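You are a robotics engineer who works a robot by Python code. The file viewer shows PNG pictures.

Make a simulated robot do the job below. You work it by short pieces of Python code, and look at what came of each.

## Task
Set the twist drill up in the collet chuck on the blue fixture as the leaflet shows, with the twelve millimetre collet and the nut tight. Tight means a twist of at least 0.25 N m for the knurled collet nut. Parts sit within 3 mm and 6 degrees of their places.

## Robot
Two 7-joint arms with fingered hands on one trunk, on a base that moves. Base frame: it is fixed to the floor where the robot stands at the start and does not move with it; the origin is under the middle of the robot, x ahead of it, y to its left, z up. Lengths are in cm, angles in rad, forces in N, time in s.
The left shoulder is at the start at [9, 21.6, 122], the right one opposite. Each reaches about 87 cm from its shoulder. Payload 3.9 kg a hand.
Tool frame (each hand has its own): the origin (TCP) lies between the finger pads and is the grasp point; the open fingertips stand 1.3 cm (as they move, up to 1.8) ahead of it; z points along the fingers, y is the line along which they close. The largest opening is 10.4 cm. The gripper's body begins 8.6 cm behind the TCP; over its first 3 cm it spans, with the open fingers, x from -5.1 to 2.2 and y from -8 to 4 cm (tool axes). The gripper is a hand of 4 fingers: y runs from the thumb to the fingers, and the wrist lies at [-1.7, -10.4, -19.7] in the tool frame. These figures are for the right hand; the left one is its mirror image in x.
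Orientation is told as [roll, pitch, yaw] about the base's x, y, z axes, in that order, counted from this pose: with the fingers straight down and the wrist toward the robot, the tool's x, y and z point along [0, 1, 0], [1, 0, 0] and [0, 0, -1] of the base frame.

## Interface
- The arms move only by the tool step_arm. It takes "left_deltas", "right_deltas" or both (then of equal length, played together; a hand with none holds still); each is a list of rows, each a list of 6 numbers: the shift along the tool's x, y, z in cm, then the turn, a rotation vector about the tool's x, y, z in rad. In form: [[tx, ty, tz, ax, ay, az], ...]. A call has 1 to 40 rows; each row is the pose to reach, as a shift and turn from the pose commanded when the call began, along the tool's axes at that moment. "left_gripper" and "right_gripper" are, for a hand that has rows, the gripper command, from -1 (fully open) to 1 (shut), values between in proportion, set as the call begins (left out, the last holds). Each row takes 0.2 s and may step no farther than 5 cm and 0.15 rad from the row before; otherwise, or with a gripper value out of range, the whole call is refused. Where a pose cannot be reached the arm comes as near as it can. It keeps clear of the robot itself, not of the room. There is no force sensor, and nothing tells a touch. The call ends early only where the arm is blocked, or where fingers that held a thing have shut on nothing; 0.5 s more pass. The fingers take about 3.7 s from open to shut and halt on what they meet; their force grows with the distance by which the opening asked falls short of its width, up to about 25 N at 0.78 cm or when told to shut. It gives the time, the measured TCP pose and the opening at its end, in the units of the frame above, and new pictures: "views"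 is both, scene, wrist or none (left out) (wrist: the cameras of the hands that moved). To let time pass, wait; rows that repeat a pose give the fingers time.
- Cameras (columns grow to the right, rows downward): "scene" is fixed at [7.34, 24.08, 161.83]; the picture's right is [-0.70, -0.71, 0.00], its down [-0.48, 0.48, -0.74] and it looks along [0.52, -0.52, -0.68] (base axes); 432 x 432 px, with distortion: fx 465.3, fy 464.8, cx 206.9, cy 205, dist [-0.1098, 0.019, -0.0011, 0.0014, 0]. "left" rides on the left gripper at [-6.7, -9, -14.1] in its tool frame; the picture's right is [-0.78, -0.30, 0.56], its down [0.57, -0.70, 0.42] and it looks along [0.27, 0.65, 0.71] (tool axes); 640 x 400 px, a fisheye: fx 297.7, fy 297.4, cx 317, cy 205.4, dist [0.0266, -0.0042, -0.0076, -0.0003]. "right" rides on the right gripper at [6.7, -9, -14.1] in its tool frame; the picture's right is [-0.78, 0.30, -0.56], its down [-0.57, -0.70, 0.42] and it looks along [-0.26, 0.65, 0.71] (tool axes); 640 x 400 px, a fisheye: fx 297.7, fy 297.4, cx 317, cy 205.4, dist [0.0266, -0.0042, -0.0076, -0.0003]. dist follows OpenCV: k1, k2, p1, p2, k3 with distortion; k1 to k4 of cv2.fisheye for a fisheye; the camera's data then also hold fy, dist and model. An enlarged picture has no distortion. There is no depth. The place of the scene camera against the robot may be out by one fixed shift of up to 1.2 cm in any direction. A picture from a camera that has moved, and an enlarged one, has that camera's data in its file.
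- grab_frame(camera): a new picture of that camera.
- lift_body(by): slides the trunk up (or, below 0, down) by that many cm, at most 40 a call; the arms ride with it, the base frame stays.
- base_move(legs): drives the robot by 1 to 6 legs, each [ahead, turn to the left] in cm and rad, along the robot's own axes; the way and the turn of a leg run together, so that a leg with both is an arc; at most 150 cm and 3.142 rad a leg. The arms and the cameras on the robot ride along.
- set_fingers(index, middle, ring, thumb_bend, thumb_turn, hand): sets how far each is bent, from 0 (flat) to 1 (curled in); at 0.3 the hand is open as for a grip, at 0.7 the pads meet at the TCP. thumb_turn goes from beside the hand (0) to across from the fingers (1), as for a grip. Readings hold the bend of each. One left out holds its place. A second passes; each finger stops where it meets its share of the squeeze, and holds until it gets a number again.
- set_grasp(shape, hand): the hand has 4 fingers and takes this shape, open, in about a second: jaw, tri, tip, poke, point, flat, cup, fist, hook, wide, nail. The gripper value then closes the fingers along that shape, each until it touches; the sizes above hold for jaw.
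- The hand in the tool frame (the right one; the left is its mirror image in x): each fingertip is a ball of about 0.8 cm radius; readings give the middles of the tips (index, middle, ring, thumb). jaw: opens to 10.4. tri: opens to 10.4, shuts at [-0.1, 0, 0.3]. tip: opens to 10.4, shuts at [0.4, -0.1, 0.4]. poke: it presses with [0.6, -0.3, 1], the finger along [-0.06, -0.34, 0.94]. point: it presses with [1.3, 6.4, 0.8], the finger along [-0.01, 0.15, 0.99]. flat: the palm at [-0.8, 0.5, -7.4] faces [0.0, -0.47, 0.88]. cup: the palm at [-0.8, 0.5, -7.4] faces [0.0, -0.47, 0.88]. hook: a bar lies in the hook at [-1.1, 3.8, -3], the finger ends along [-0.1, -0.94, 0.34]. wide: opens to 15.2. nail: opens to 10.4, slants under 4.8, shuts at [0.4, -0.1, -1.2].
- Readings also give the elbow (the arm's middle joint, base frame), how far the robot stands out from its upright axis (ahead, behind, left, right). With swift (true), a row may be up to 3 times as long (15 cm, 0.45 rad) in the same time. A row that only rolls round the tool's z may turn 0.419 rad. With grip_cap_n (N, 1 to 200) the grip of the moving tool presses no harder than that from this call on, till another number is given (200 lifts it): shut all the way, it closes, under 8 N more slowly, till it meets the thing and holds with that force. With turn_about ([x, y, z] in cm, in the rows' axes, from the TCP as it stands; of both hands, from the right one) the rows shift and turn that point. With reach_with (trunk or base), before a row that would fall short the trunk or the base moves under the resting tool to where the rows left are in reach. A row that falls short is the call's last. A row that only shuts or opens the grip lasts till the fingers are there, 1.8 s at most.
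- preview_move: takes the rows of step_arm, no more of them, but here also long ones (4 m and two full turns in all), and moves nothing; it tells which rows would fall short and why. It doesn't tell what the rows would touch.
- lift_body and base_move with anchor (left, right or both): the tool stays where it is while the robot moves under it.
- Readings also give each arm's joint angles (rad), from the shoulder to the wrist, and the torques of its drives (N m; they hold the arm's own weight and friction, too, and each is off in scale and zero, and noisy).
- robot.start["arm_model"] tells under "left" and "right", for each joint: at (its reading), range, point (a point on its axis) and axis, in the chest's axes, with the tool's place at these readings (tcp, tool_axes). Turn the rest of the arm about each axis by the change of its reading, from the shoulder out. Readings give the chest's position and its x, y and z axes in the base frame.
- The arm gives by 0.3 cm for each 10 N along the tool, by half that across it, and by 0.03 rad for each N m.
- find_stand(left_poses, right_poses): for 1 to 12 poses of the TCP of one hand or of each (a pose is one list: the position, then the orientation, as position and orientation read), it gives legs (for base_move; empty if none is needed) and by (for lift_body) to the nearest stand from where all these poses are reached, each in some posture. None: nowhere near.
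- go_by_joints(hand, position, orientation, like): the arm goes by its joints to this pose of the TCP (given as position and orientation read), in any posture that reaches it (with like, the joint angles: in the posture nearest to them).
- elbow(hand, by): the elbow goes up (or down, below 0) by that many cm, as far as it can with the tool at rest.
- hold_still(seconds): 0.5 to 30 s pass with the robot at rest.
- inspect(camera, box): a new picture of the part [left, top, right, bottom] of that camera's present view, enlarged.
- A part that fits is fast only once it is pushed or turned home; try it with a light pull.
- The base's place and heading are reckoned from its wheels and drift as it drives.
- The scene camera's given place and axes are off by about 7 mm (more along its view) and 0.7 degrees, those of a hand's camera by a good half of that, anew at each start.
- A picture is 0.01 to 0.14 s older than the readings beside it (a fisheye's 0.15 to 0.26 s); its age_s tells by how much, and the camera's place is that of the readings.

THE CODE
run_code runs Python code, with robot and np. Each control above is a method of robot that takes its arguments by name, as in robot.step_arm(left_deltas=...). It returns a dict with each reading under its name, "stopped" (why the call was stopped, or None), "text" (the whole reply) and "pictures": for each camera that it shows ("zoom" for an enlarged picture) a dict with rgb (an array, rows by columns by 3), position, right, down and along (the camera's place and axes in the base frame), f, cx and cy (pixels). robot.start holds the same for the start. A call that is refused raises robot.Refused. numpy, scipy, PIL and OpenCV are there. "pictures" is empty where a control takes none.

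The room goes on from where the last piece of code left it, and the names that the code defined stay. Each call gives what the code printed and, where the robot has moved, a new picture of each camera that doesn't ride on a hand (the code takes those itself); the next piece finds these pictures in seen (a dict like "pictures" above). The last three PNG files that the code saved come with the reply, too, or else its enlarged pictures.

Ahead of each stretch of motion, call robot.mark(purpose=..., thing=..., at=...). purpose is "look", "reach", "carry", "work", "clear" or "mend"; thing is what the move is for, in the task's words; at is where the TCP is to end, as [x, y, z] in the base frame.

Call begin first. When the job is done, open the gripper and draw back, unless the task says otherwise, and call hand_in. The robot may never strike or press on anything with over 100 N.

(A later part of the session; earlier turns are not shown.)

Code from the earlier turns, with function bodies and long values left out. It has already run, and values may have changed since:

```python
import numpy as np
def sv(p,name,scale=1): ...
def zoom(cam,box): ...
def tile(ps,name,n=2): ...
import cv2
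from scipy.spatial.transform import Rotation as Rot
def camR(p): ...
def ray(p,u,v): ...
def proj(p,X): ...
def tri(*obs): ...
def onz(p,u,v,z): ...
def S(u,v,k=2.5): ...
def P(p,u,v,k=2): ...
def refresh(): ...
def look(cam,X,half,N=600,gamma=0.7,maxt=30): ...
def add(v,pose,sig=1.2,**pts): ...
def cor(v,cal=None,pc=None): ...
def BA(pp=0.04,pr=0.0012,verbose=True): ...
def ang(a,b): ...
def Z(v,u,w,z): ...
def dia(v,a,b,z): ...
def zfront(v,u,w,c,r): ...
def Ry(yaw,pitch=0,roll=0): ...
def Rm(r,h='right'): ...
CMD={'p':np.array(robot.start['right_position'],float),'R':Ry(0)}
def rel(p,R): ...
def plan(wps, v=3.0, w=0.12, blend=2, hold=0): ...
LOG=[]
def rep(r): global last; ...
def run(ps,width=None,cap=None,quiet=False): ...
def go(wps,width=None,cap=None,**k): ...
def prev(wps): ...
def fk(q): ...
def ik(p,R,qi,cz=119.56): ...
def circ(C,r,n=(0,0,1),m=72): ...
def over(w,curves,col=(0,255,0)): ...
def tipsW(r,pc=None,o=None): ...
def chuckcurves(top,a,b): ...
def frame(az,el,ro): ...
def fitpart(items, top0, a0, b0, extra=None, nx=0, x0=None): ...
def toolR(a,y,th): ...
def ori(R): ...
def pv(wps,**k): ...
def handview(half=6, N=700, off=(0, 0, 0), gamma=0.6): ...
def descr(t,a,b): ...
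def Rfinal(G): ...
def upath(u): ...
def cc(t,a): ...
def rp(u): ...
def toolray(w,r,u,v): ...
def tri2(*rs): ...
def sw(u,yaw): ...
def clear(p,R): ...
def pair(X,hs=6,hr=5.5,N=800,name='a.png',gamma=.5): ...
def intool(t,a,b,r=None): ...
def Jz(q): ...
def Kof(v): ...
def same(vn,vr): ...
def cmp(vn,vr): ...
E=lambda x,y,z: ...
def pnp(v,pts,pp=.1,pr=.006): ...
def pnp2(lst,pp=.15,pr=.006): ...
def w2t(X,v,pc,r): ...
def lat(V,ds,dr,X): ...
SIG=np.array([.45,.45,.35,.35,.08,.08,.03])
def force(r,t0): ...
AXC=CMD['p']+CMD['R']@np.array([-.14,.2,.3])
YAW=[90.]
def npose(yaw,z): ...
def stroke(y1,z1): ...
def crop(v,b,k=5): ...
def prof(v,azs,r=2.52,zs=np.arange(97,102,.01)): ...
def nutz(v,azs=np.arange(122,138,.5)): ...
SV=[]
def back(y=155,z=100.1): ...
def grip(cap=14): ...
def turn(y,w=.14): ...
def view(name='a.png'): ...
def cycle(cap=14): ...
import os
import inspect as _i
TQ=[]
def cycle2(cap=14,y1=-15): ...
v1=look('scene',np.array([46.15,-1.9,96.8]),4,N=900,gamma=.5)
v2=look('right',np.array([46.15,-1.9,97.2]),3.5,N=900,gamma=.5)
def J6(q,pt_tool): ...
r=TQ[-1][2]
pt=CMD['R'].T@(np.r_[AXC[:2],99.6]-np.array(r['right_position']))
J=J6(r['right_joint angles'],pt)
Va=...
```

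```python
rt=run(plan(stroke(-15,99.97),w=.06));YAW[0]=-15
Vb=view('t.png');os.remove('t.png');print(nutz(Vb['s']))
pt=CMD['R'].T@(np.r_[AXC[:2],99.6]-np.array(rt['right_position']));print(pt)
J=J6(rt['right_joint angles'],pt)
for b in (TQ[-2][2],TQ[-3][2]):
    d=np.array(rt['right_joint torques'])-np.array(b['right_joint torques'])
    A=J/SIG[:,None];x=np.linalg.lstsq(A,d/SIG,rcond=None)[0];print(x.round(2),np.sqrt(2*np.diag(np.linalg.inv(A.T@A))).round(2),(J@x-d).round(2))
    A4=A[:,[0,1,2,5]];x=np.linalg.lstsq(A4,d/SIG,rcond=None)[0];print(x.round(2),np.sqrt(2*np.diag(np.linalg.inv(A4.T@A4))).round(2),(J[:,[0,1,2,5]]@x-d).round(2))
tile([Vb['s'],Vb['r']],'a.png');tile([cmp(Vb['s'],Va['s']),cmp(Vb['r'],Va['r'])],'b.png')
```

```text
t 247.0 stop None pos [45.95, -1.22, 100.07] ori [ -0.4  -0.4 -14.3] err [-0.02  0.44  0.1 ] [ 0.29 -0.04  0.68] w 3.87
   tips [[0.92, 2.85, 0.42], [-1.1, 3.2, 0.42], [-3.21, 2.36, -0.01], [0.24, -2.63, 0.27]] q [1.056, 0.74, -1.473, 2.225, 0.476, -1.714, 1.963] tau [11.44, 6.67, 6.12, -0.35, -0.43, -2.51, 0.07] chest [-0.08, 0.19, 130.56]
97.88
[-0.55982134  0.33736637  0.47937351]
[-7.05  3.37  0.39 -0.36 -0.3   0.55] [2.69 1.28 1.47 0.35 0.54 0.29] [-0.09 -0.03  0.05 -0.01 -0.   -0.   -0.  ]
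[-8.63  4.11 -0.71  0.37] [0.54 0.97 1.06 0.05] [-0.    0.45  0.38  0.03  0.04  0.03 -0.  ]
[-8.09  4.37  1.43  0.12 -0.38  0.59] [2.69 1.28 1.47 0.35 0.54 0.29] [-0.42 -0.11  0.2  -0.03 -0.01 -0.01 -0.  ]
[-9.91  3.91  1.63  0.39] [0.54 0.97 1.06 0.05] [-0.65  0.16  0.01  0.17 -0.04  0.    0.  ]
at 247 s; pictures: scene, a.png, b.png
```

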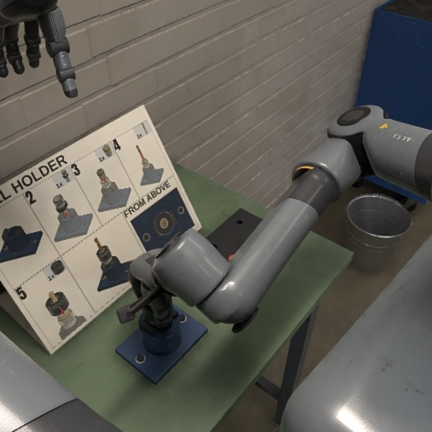

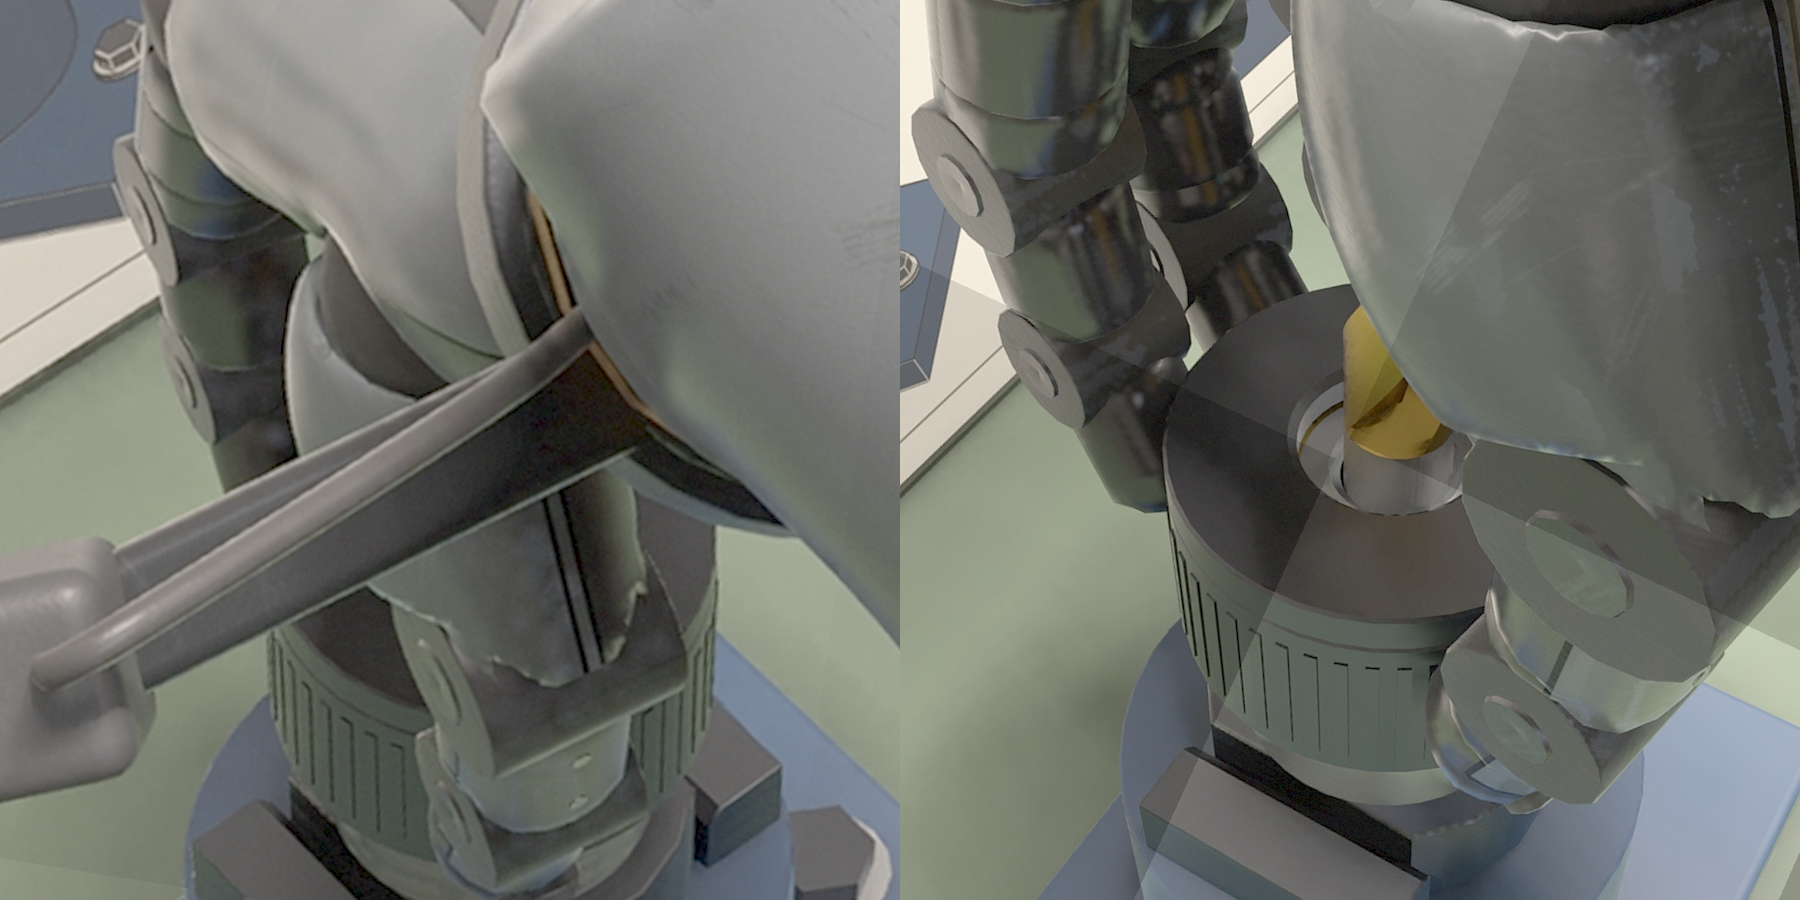

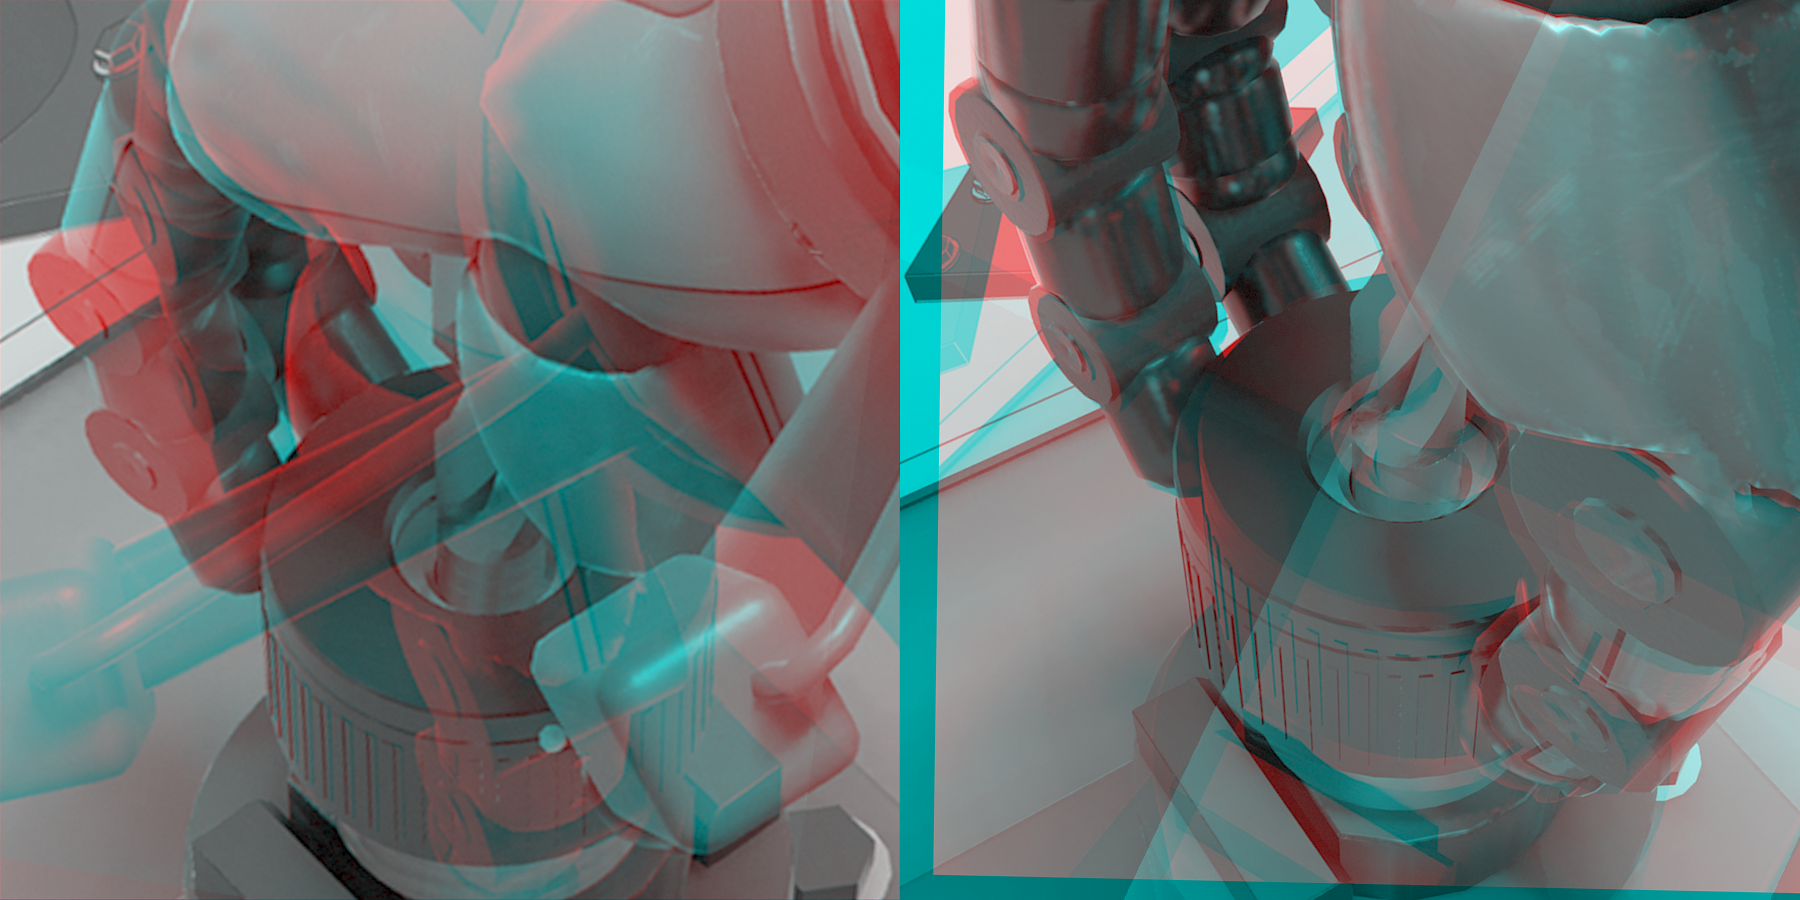

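```python
rows=[(c,r) for c,r in LOG]
for c,r in rows[-38:]:
    print(r['time_s'],np.round(np.degrees(r['right_orientation']),1),np.round(np.array(r['right_position'])-c['p'],2),r['right_width'],np.round(r['right_joint angles'],2),np.round(r['right_joint torques'],2))
def crop(v,box,s=3):
    a=v['rgb'][box[1]:box[3],box[0]:box[2]];return cv2.resize(a,None,fx=s,fy=s,interpolation=cv2.INTER_CUBIC)
from PIL import Image
Image.fromarray(np.hstack([crop(SV[-1][1]['r'],(260,350,620,800),2.5),crop(Vb['r'],(253,350,613,800),2.5)])).save('a.png')
Image.fromarray(np.hstack([crop(v,(255,600,435,880),2.7) for v in (SV[-2][1]['s'],SV[-1][1]['s'],Va['s'],Vb['s'])])).save('b.png')
```

```text
106.3 [-0.1 -0.1 19.7] [-0.08 -0.08  0.14] 6.77 [ 0.94  0.78 -1.03  0.82  1.5  -0.65 -0.28] [19.88  9.63  6.98 -0.29 -0.55  0.6   0.01]
107.8 [-0.1 -0.1 19.7] [-0.06 -0.05  0.17] 4.35 [ 0.94  0.78 -1.03  0.82  1.5  -0.65 -0.28] [19.48 10.03  6.51 -0.34 -0.66  0.65  0.03]
109.3 [-0.1 -0.1 19.7] [-0.06 -0.04  0.17] 4.29 [ 0.94  0.8  -1.03  0.84  1.49 -0.66 -0.26] [21.02  9.96  7.51 -0.3  -0.61  0.82  0.04]
116.9 [-0.1  0.1 89.8] [ 0.05 -0.19 -0.12] 4.24 [ 1.01  1.05 -1.02  2.16  1.61 -1.01 -0.36] [14.32  5.27 10.46  0.29 -0.62  0.95  0.11]
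118.8 [-0.8 -0.3 89.7] [ 0.07  0.02 -0.  ] 4.16 [ 0.93  1.02 -1.09  2.12  1.5  -0.93 -0.4 ] [14.42  4.88 10.48  0.9  -0.65  0.91  0.03]
120.7 [-0.8 -0.3 89.6] [-0.07 -0.11 -0.08] 4.18 [ 0.91  1.01 -1.1   2.13  1.48 -0.92 -0.4 ] [14.37  5.43  9.81  1.53 -0.35  0.69  0.1 ]
122.0 [-0.9 -0.3 89.6] [-0.02 -0.1   0.2 ] 4.18 [ 0.91  1.01 -1.1   2.12  1.47 -0.92 -0.4 ] [12.37  4.48  7.26  0.58 -0.27  0.24  0.04]
125.9 [ -0.4  -0.5 -14.8] [-0.11 -0.04  0.22] 4.29 [ 0.64  0.54 -1.15  2.16  0.14 -1.86  1.59] [ 8.99 -0.42  4.6   3.03 -0.33  0.29  0.07]
131.9 [ -0.5  -0.6 154.8] [-0.13  0.   -0.02] 5.95 [ 1.13  0.67 -1.12  1.63  1.95 -1.58 -1.57] [17.29  4.05  9.15  0.39 -0.04 -0.1   0.11]
133.4 [ -0.6  -0.5 154.5] [-0.13 -0.04 -0.02] 4.04 [ 1.13  0.67 -1.12  1.63  1.95 -1.58 -1.57] [17.14  4.89  9.73  0.39 -0.02  0.03  0.04]
138.4 [ -0.3  -0.7 -15.2] [ 0.04 -0.03  0.12] 3.98 [ 0.67  0.57 -1.19  2.16  0.17 -1.85  1.64] [ 9.99  0.09  5.1   4.01 -0.35 -0.16 -0.02]
144.4 [ -0.9  -0.4 155. ] [-0.14  0.14 -0.01] 6.06 [ 1.15  0.68 -1.15  1.63  1.97 -1.55 -1.59] [16.83  4.53  9.34  0.01 -0.02 -0.06  0.12]
146.5 [ -0.9  -0.5 154.7] [-0.14  0.11  0.03] 4.2 [ 1.15  0.68 -1.15  1.63  1.97 -1.55 -1.58] [18.28  4.8  10.25 -0.84 -0.51  0.17 -0.07]
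151.5 [ -0.5  -0.5 -15.1] [ 0.17 -0.02  0.06] 4.1 [ 0.71  0.59 -1.21  2.17  0.22 -1.84  1.68] [11.82 -0.24  7.19  4.4  -1.11 -0.02  0.12]
157.5 [ -0.9  -0.4 154.9] [ 0.18 -0.02 -0.1 ] 5.99 [ 1.19  0.69 -1.19  1.62  2.   -1.52 -1.6 ] [16.73  4.41  9.71 -0.28  0.06 -0.12  0.08]
159.0 [ -0.9  -0.4 154.6] [-0.03  0.06 -0.23] 4.19 [ 1.19  0.69 -1.19  1.63  2.   -1.52 -1.6 ] [17.44  5.55  9.75 -0.02 -0.18  0.04  0.04]
164.1 [ -0.5  -0.5 -15. ] [ 0.21 -0.13 -0.14] 4.14 [ 0.75  0.62 -1.24  2.18  0.25 -1.83  1.72] [11.86  0.65  7.45  3.56 -1.07  0.15  0.1 ]
170.2 [ -0.6  -0.5 154.8] [-0.05  0.09 -0.08] 5.86 [ 1.22  0.7  -1.23  1.62  2.03 -1.5  -1.61] [16.6   5.47  9.53 -0.1  -0.01 -0.19  0.01]
171.6 [ -0.6  -0.5 154.9] [-0.1   0.06 -0.13] 4.16 [ 1.22  0.7  -1.23  1.62  2.03 -1.5  -1.61] [17.76  4.09 10.72 -0.61 -0.08  0.27 -0.04]
176.7 [ -0.8  -0.8 -15.2] [ 0.18 -0.06 -0.21] 4.03 [ 0.79  0.64 -1.28  2.18  0.28 -1.83  1.76] [11.42  2.04  7.29  3.14 -1.13 -0.68 -0.02]
182.8 [ -0.8  -0.2 154.9] [ 0.07  0.02 -0.08] 6.09 [ 1.23  0.7  -1.24  1.63  2.04 -1.49 -1.61] [17.71  4.59  9.34 -0.67 -0.07 -0.16  0.08]
184.4 [ -0.7  -0.2 154.7] [ 0.06  0.01 -0.08] 4.16 [ 1.23  0.7  -1.24  1.63  2.04 -1.49 -1.61] [17.63  5.47  9.93 -0.84 -0.24  0.01  0.03]
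189.5 [ -0.6  -0.7 -15.4] [0.15 0.02 0.03] 4.05 [ 0.84  0.66 -1.31  2.19  0.32 -1.81  1.8 ] [10.58  1.33  6.48  2.8  -0.49 -0.27 -0.01]
195.6 [ -0.7  -0.3 154.6] [-0.12 -0.16  0.04] 5.82 [ 1.27  0.72 -1.3   1.62  2.08 -1.46 -1.63] [16.91  4.83  9.34 -0.76 -0.06 -0.04  0.1 ]
197.1 [ -0.7  -0.5 154.6] [-0.12 -0.18  0.  ] 4.12 [ 1.27  0.72 -1.3   1.62  2.08 -1.46 -1.63] [17.65  5.45 10.2  -0.7  -0.09  0.06 -0.01]
202.2 [ -0.6  -0.9 -15.1] [ 0.05  0.09 -0.09] 4.03 [ 0.88  0.68 -1.34  2.2   0.35 -1.8   1.84] [11.44  2.05  7.43  2.89 -0.88 -0.43  0.04]
208.2 [ -0.7  -0.1 154.9] [-0.04 -0.05  0.06] 5.89 [ 1.31  0.72 -1.33  1.62  2.11 -1.44 -1.64] [17.17  4.86  9.35 -1.18 -0.08 -0.15  0.08]
209.7 [ -0.6  -0.2 154.8] [-0.07 -0.05  0.04] 4.12 [ 1.31  0.72 -1.33  1.62  2.11 -1.44 -1.64] [17.82  6.01 10.01 -1.13 -0.23 -0.15  0.01]
214.9 [ -0.5  -0.7 -15.3] [ 0.08 -0.07  0.07] 4.01 [ 0.94  0.7  -1.39  2.21  0.39 -1.78  1.89] [12.36  1.21  7.73  3.1  -1.    0.05  0.08]
221.0 [ -0.6  -0.3 154.8] [-0.24  0.09  0.06] 6.09 [ 1.33  0.72 -1.36  1.62  2.13 -1.42 -1.65] [17.26  4.66  9.15 -1.09  0.01 -0.06  0.1 ]
222.5 [ -0.6  -0.3 154.7] [-0.21  0.07  0.04] 4.14 [ 1.33  0.72 -1.36  1.62  2.13 -1.42 -1.65] [17.54  5.1   9.67 -1.35  0.01 -0.03  0.03]
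227.6 [ -0.3  -0.7 -14.8] [ 0.08  0.09 -0.13] 4.11 [ 1.    0.73 -1.44  2.22  0.44 -1.74  1.93] [11.86  1.96  6.98  2.55 -0.42 -0.11  0.03]
233.9 [ -0.6  -0.5 154.9] [-0.02  0.06 -0.15] 5.84 [ 1.37  0.72 -1.41  1.6   2.17 -1.4  -1.68] [16.95  5.77  9.38 -1.17 -0.04 -0.08  0.08]
235.3 [ -0.5  -0.5 154.8] [-0.07  0.05 -0.15] 4.19 [ 1.37  0.72 -1.41  1.6   2.17 -1.4  -1.67] [17.44  5.68 10.02 -2.05 -0.21 -0.14 -0.02]
240.6 [  0.1  -0.6 -14.3] [0.16 0.52 0.13] 4.03 [ 1.06  0.74 -1.48  2.22  0.48 -1.7   1.97] [10.46  5.71  6.06  0.57 -0.06 -2.27  0.04]
243.1 [-1.  -0.7 10.1] [-0.05  0.07 -0.04] 5.89 [ 1.08  0.92 -1.53  2.3   0.4  -1.36  1.63] [13.3   4.38  8.23  1.39 -1.22  0.    0.03]
244.6 [-1.  -0.7  9.9] [-0.04  0.11 -0.09] 4.11 [ 1.08  0.92 -1.53  2.3   0.4  -1.36  1.63] [13.43  4.33  8.49  1.51 -1.21 -0.22 -0.04]
247.0 [ -0.4  -0.4 -14.3] [-0.02  0.44  0.1 ] 3.87 [ 1.06  0.74 -1.47  2.22  0.48 -1.71  1.96] [11.44  6.67  6.12 -0.35 -0.43 -2.51  0.07]
at 247 s; pictures: a.png, b.png
```

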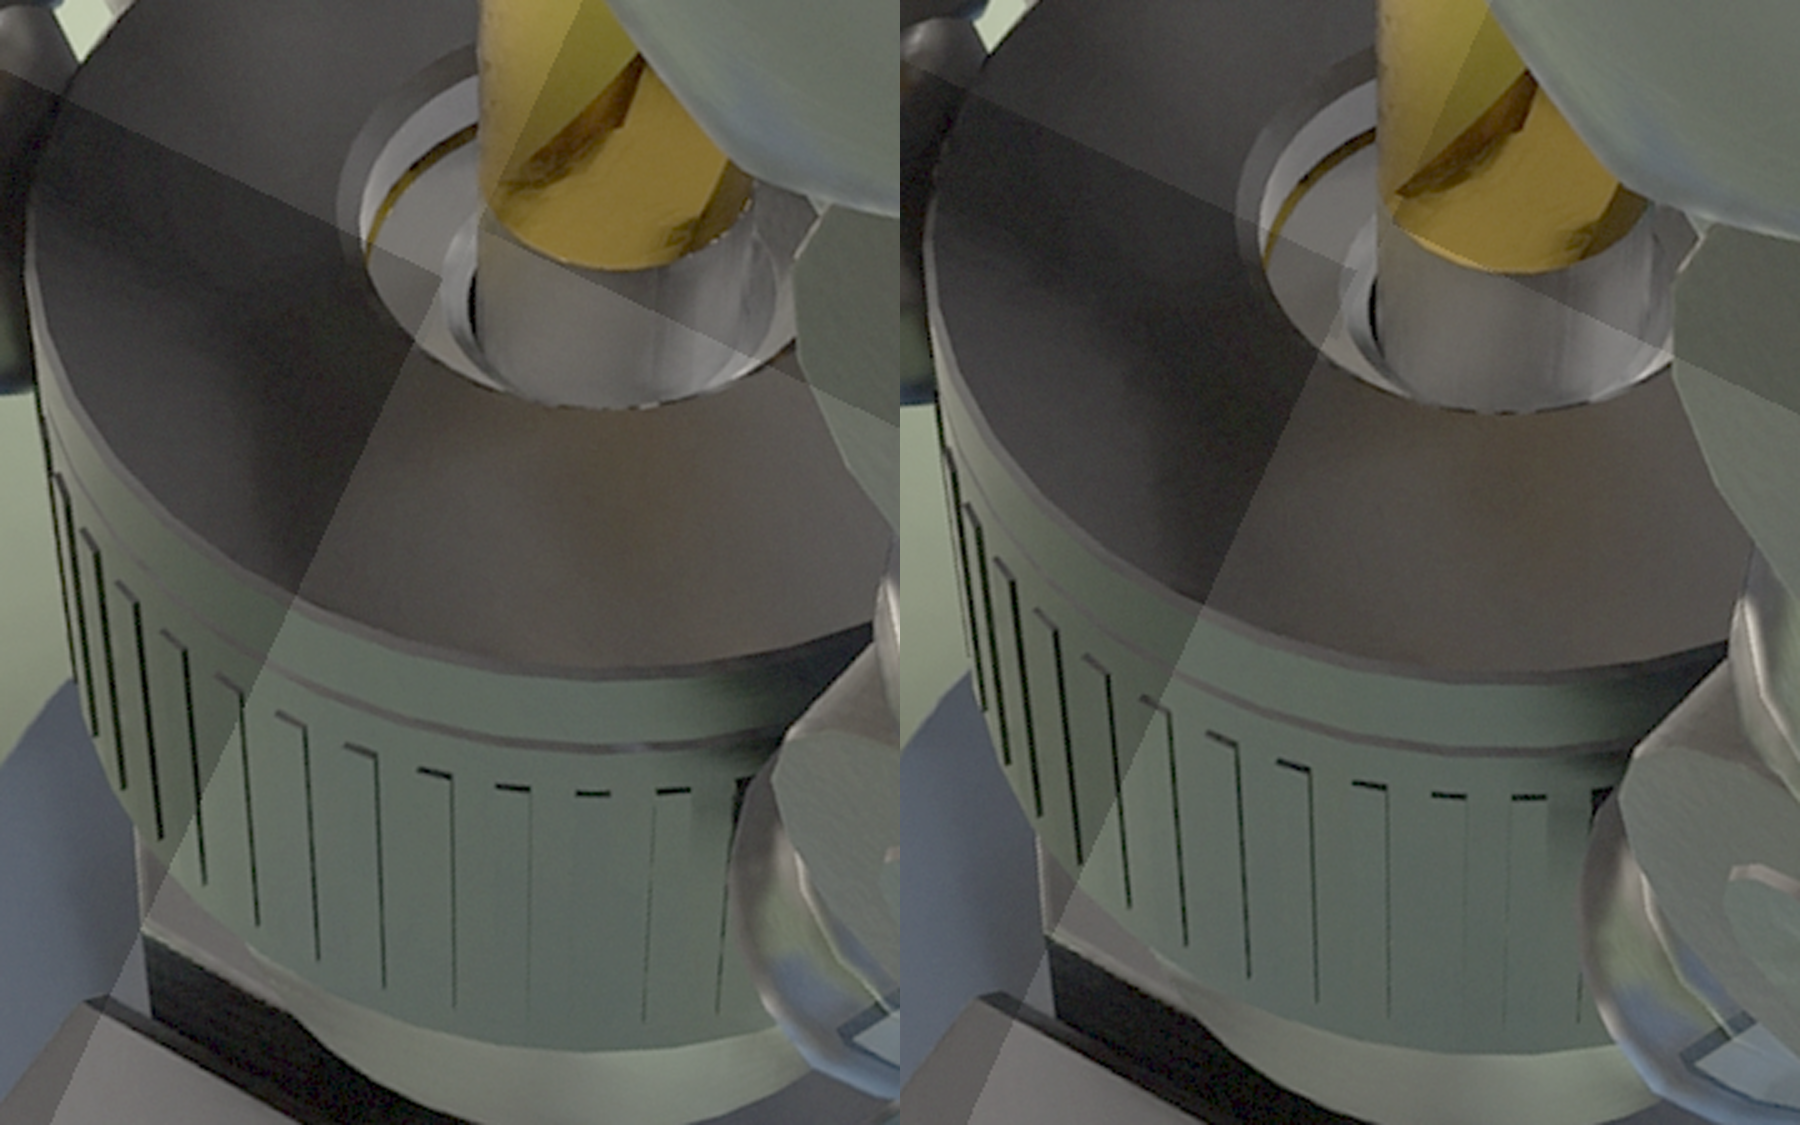

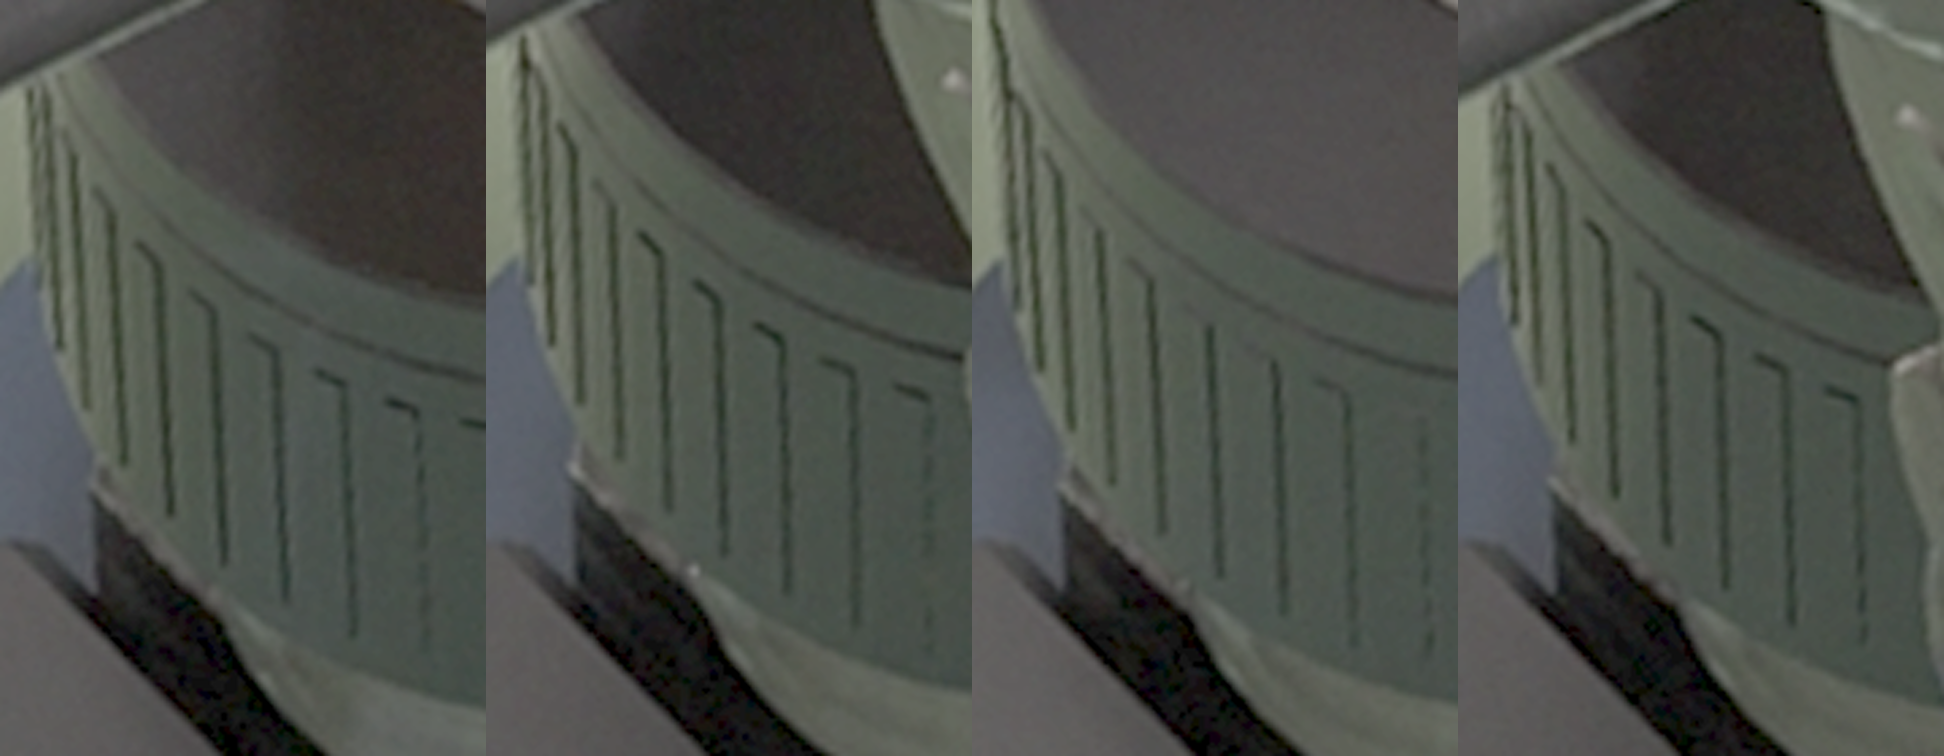

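```python
p0=CMD['p'].copy();R0=CMD['R'].copy()
END=np.array([43,-20,113.])
wps=[(p0+[0,0,10.5],R0),(END,Ry(0))]
if pv(wps):
    ps=[(p0,R0)]+plan(wps)
    for p,_ in ps:print(p.round(2))
```

```text
12 1 right hand would fall short: row 9, 10, 11, 12 (row 9: joint 4, 6 at its end (1 is at the shoulder); short by 2.0 cm and 0.035 rad; another posture of the arm reaches the last pose; with reach_with the robot looks for a place from which the rows are in reach)
at 247 s; pictures: scene
```

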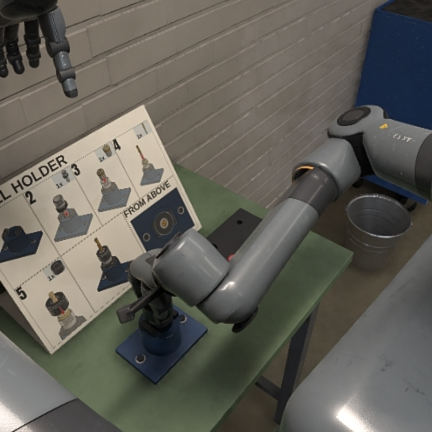

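```python
for E,y in (((47,-18,113),-15),((49,-18,113),-5),((49,-19,113),-15),((51,-19,113),0)):
    print(E,y);pv([(p0+[0,0,11.5],R0),(np.array(E,float),Ry(y))])
```

```text
(47, -18, 113) -15
12 1 every row is in reach
(49, -18, 113) -5
12 1 every row is in reach
(49, -19, 113) -15
12 1 every row is in reach
(51, -19, 113) 0
12 1 every row is in reach
at 247 s; pictures: scene
```

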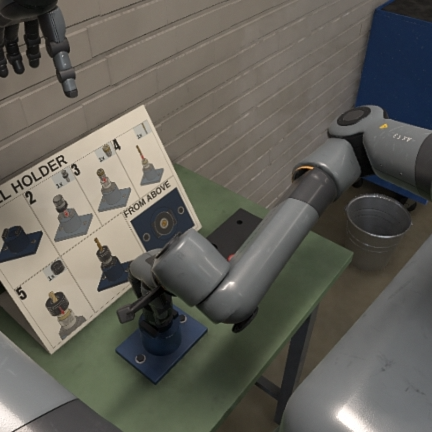

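```python
END=np.array([47,-18,113.])
robot.mark(purpose='clear',thing='knurled collet nut',at=END.tolist())
ps=[(p0,R0)]+plan([(p0+[0,0,11.5],R0,2.5),(END,Ry(-15))])
for p,_ in ps:print(p.round(2))
r=run(ps,width=7.2)
vs=look('scene',np.array([46.15,-1.9,99.]),9,N=1000,gamma=.6)
vr=look('right',np.array([46.15,-1.9,99.]),10,N=1000,gamma=.6)
tile([vs,vr],'a.png')
Vf=view('t.png');os.remove('t.png');print(nutz(Vf['s']))
tile([Vf['s'],cmp(Vf['s'],Vb['s'])],'b.png')
```

```text
[45.97 -1.66 99.97]
[ 45.97  -1.66 100.55]
[ 45.97  -1.66 102.14]
[ 45.97  -1.66 104.44]
[ 45.97  -1.66 106.76]
[ 45.98  -1.67 109.08]
[ 46.02  -2.42 110.84]
[ 46.15  -4.38 111.71]
[ 46.32  -7.13 111.98]
[ 46.49  -9.9  112.24]
[ 46.67 -12.67 112.5 ]
[ 46.84 -15.41 112.76]
[ 46.96 -17.3  112.93]
[ 47. -18. 113.]
t 251.3 stop None pos [46.86, -17.96, 112.78] ori [  0.   -0.2 -15. ] err [-0.14  0.04 -0.22] [-0.04 -0.17  0.05] w 7.4
   tips [[1.17, 4.37, 0.4], [-1.18, 4.4, 0.37], [-3.35, 4.32, -0.04], [-0.01, -4.43, 0.33]] q [0.449, 0.927, -0.518, 2.512, 0.525, -1.897, 1.286] tau [10.89, 6.15, 6.72, 1.78, -1.3, 0.13, 0.1] chest [0.03, -0.11, 130.65]
97.86
at 251 s; pictures: scene, a.png, b.png
```

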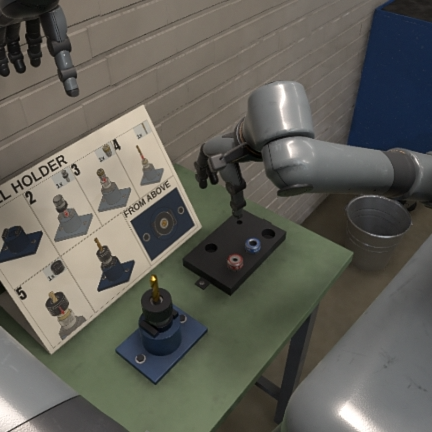

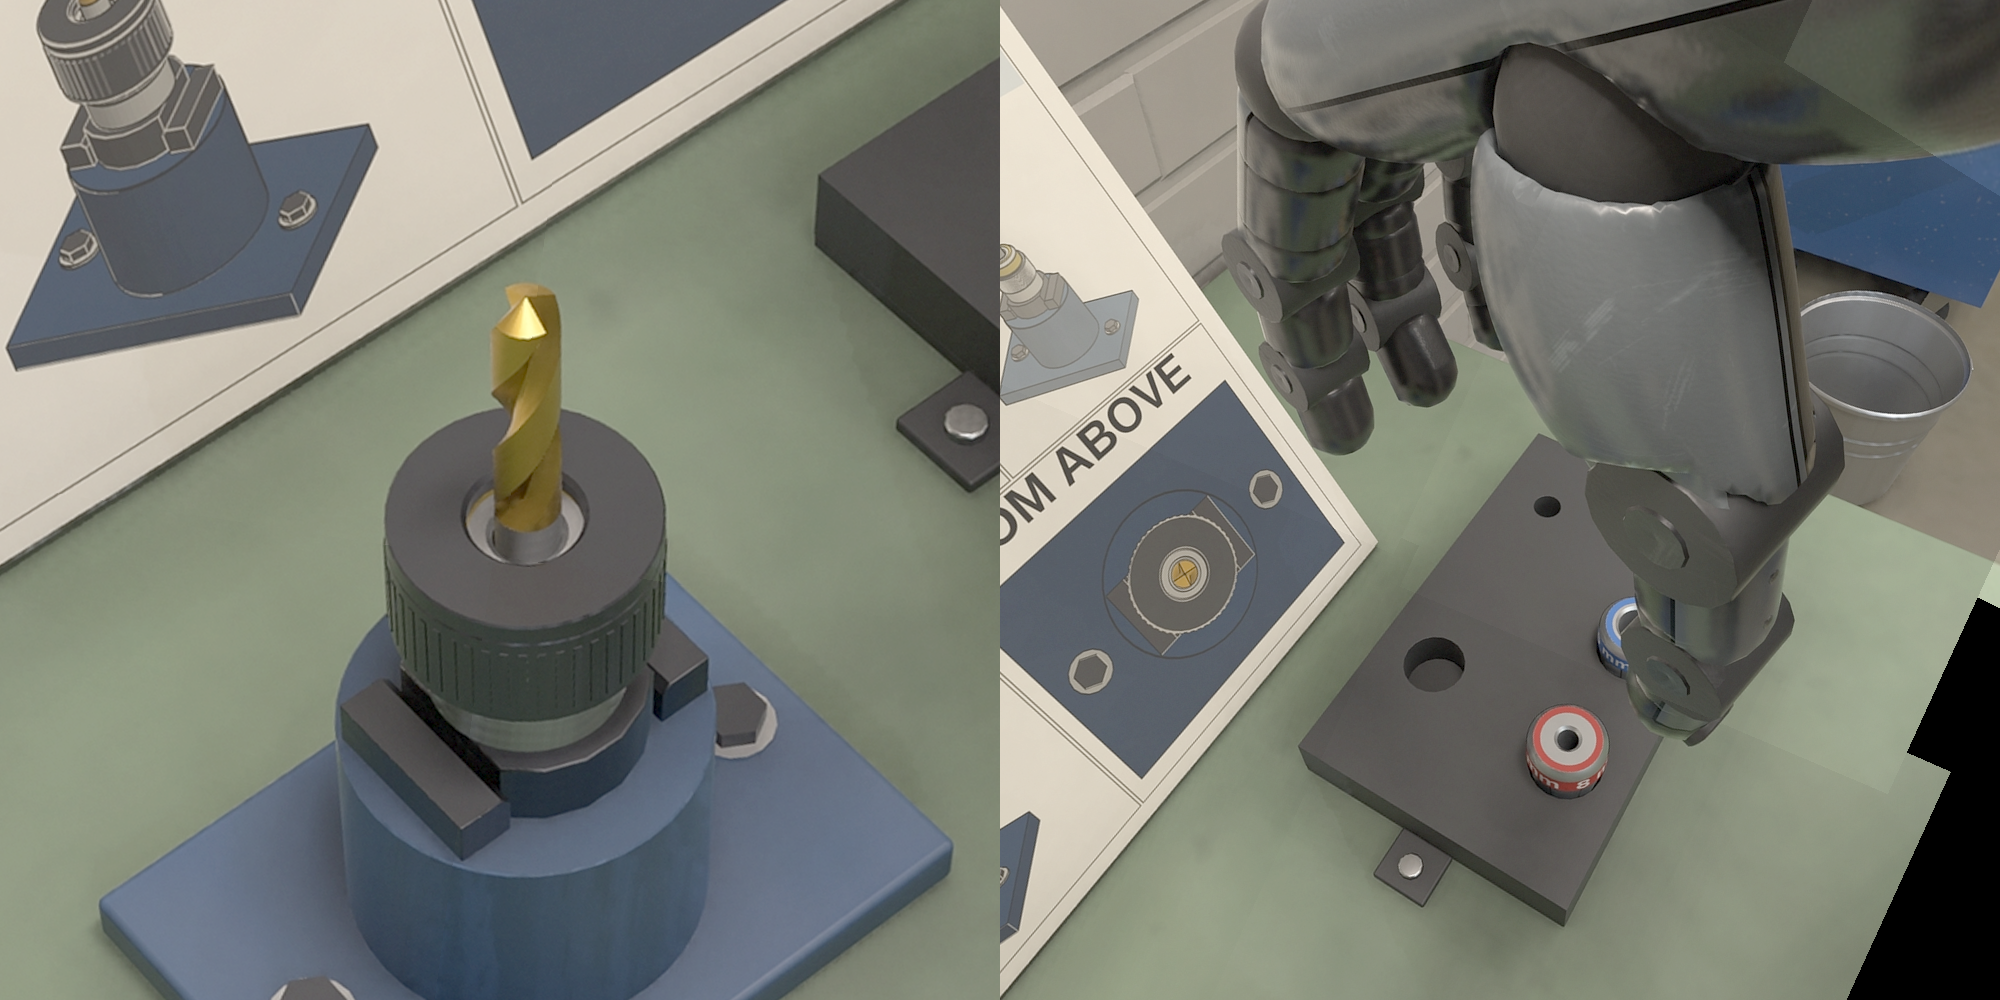

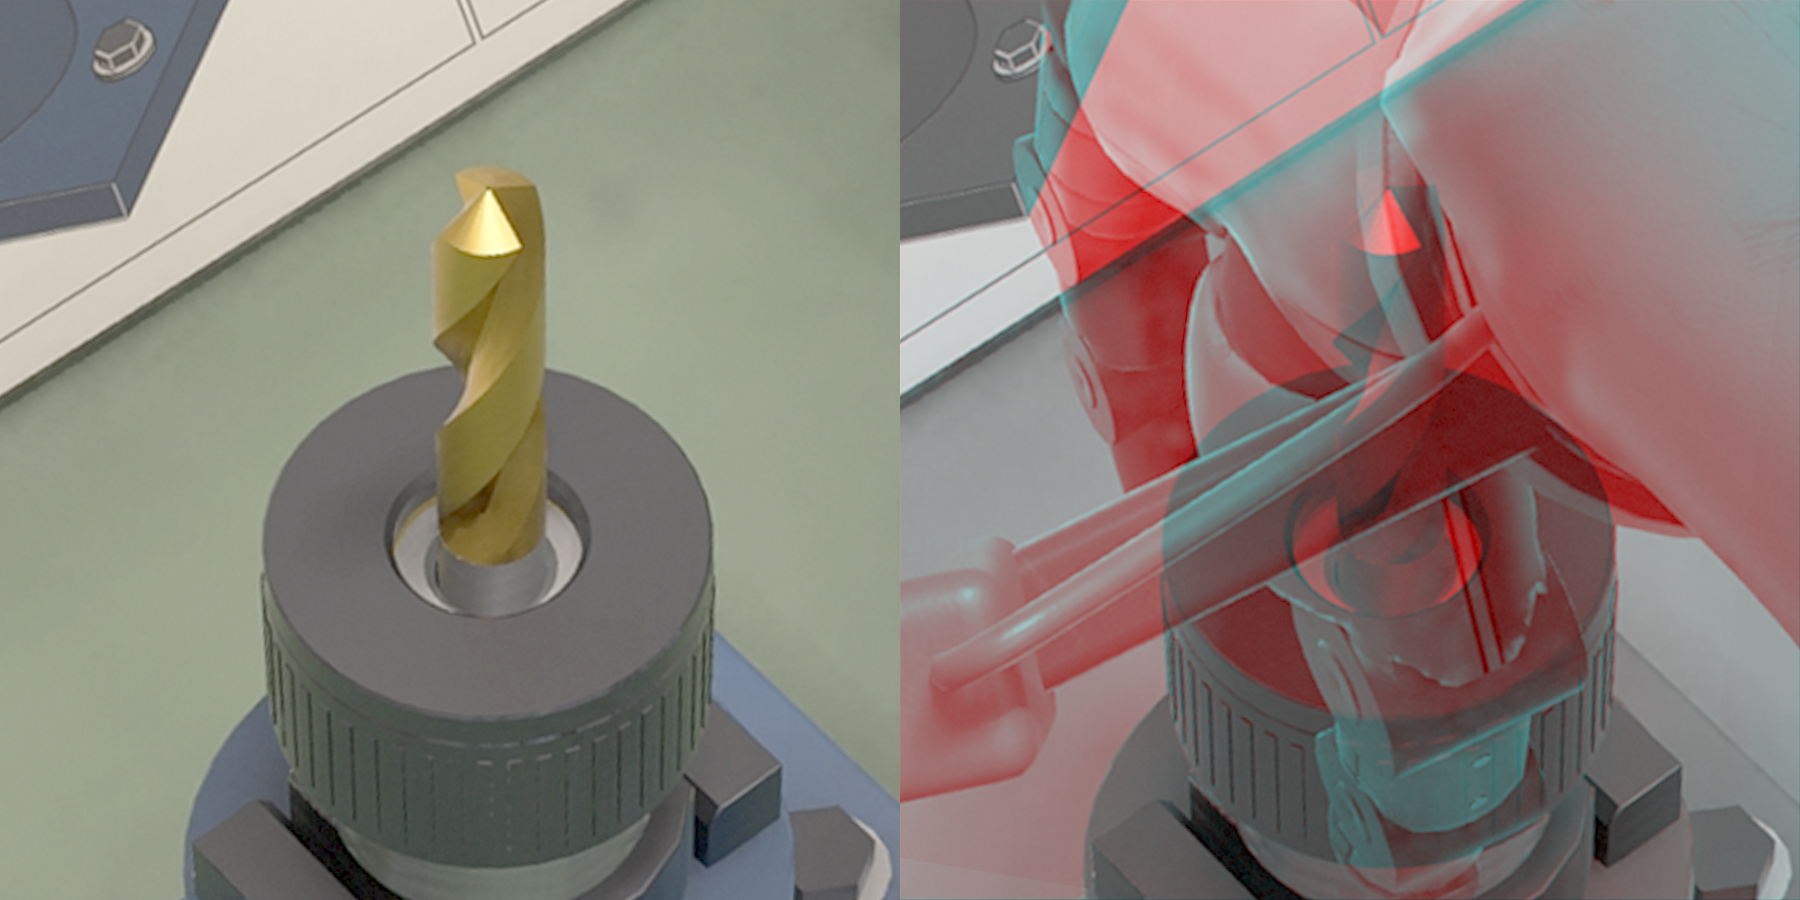

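```python
vk=look('scene',np.array([46.15,-1.9,95.5]),4.2,N=1400,gamma=.45)
sv(vk,'a.png')
print({k:vk[k] for k in vk if k!='rgb'})
```

```text
{'position': array([  7.34,  24.08, 161.83]), 'right': array([-0.55628038, -0.83099467,  0.        ]), 'down': array([-0.67946547,  0.45484444, -0.57571104]), 'along': array([ 0.47841281, -0.32025676, -0.81765322]), 'f': np.float64(13520.401662343882), 'cx': 699.5, 'cy': 699.5, 'cam': 'scene', 'R0': array([[-0.704 , -0.4793,  0.524 ],
       [-0.7102,  0.4752, -0.5195],
       [ 0.    , -0.7379, -0.675 ]]), 'raw': array([[[168, 156, 138],
        [168, 157, 138],
        [169, 158, 139],
        ...,
        [ 92, 101,  79],
        [ 93, 101,  79],
        [ 94, 101,  80]],

       [[168, 157, 139],
        [169, 158, 140],
        [171, 160, 141],
        ...,
        [ 93, 101,  79],
        [ 93, 101,  79],
        [ 94, 101,  80]],

       [[171, 160, 141],
        [171, 160, 142],
        [173, 162, 144],
        ...,
        [ 93, 101,  79],
        [ 93, 101,  80],
        [ 94, 102,  80]],

       ...,

       [[ 50,  59,  75],
        [ 50,  59,  75],
        [ 50,  59,  75],
        ...,
        [ 51,  59,  76],
        [ 51,  59,  75],
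        [ 50,  58,  75]],

       [[ 50,  59,  75],
        [ 50,  59,  75],
        [ 50,  59,  75],
        ...,
        [ 51,  59,  76],
        [ 51,  59,  76],
        [ 51,  58,  75]],

       [[ 50,  60,  75],
        [ 50,  59,  75],
        [ 50,  59,  75],
        ...,
        [ 51,  59,  76],
        [ 51,  59,  76],
        [ 51,  59,  76]]], shape=(1400, 1400, 3), dtype=uint8)}
at 251 s; pictures: a.png
```

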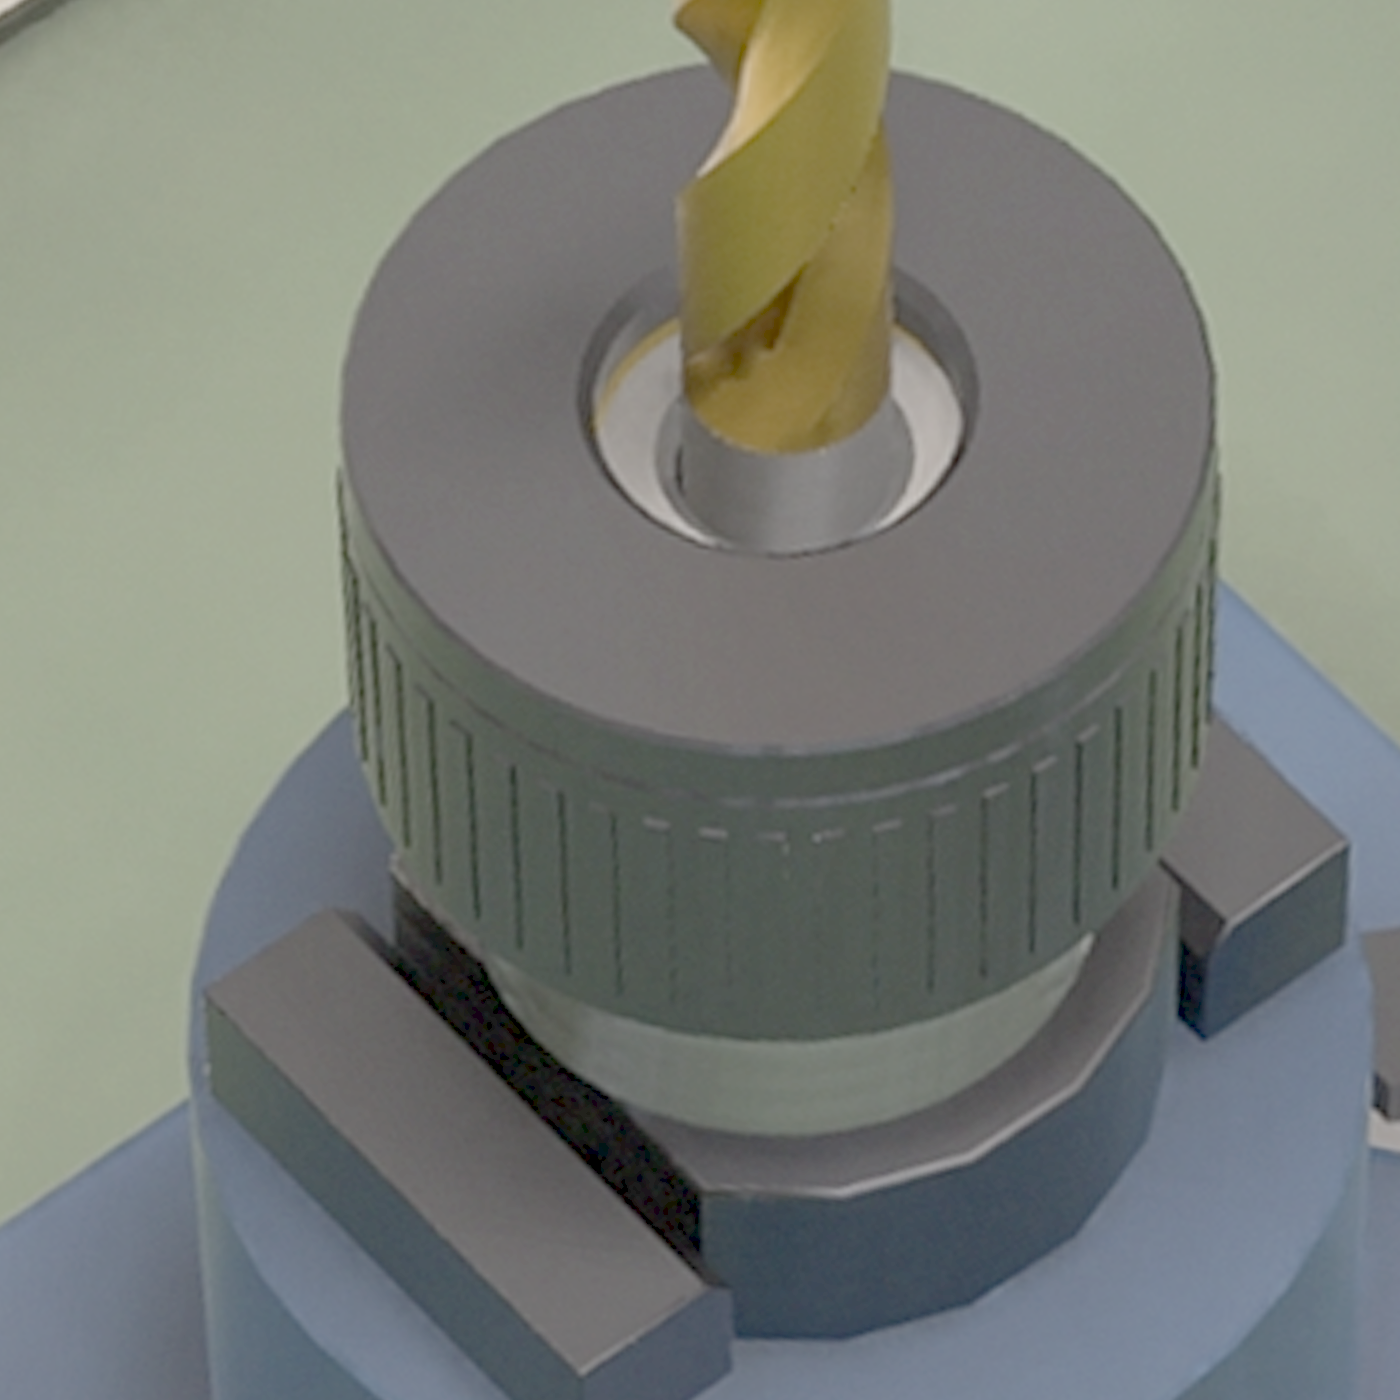

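```python
def onz(v,u,w,z):
    d=v['along']+(u-v['cx'])/v['f']*v['right']+(w-v['cy'])/v['f']*v['down'];return v['position']+d*(z-v['position'][2])/d[2]
def ang(a,b,z):
    d=onz(vk,*a,z)-onz(vk,*b,z);return np.degrees(np.arctan2(d[1],d[0])).round(1),np.linalg.norm(d).round(2)
print('flat',ang((392,873),(701,1190),96.2),'key',ang((207,993),(584,1375),95.7),'key inner',ang((331,910),(708,1287),95.7))
```

```text
flat (np.float64(5.5), np.float64(2.87)) key (np.float64(6.2), np.float64(3.47)) key inner (np.float64(6.3), np.float64(3.46))
at 251 s; pictures: none, as the robot has not moved
```

Request:
hand_in()

```text
Handed in.
```

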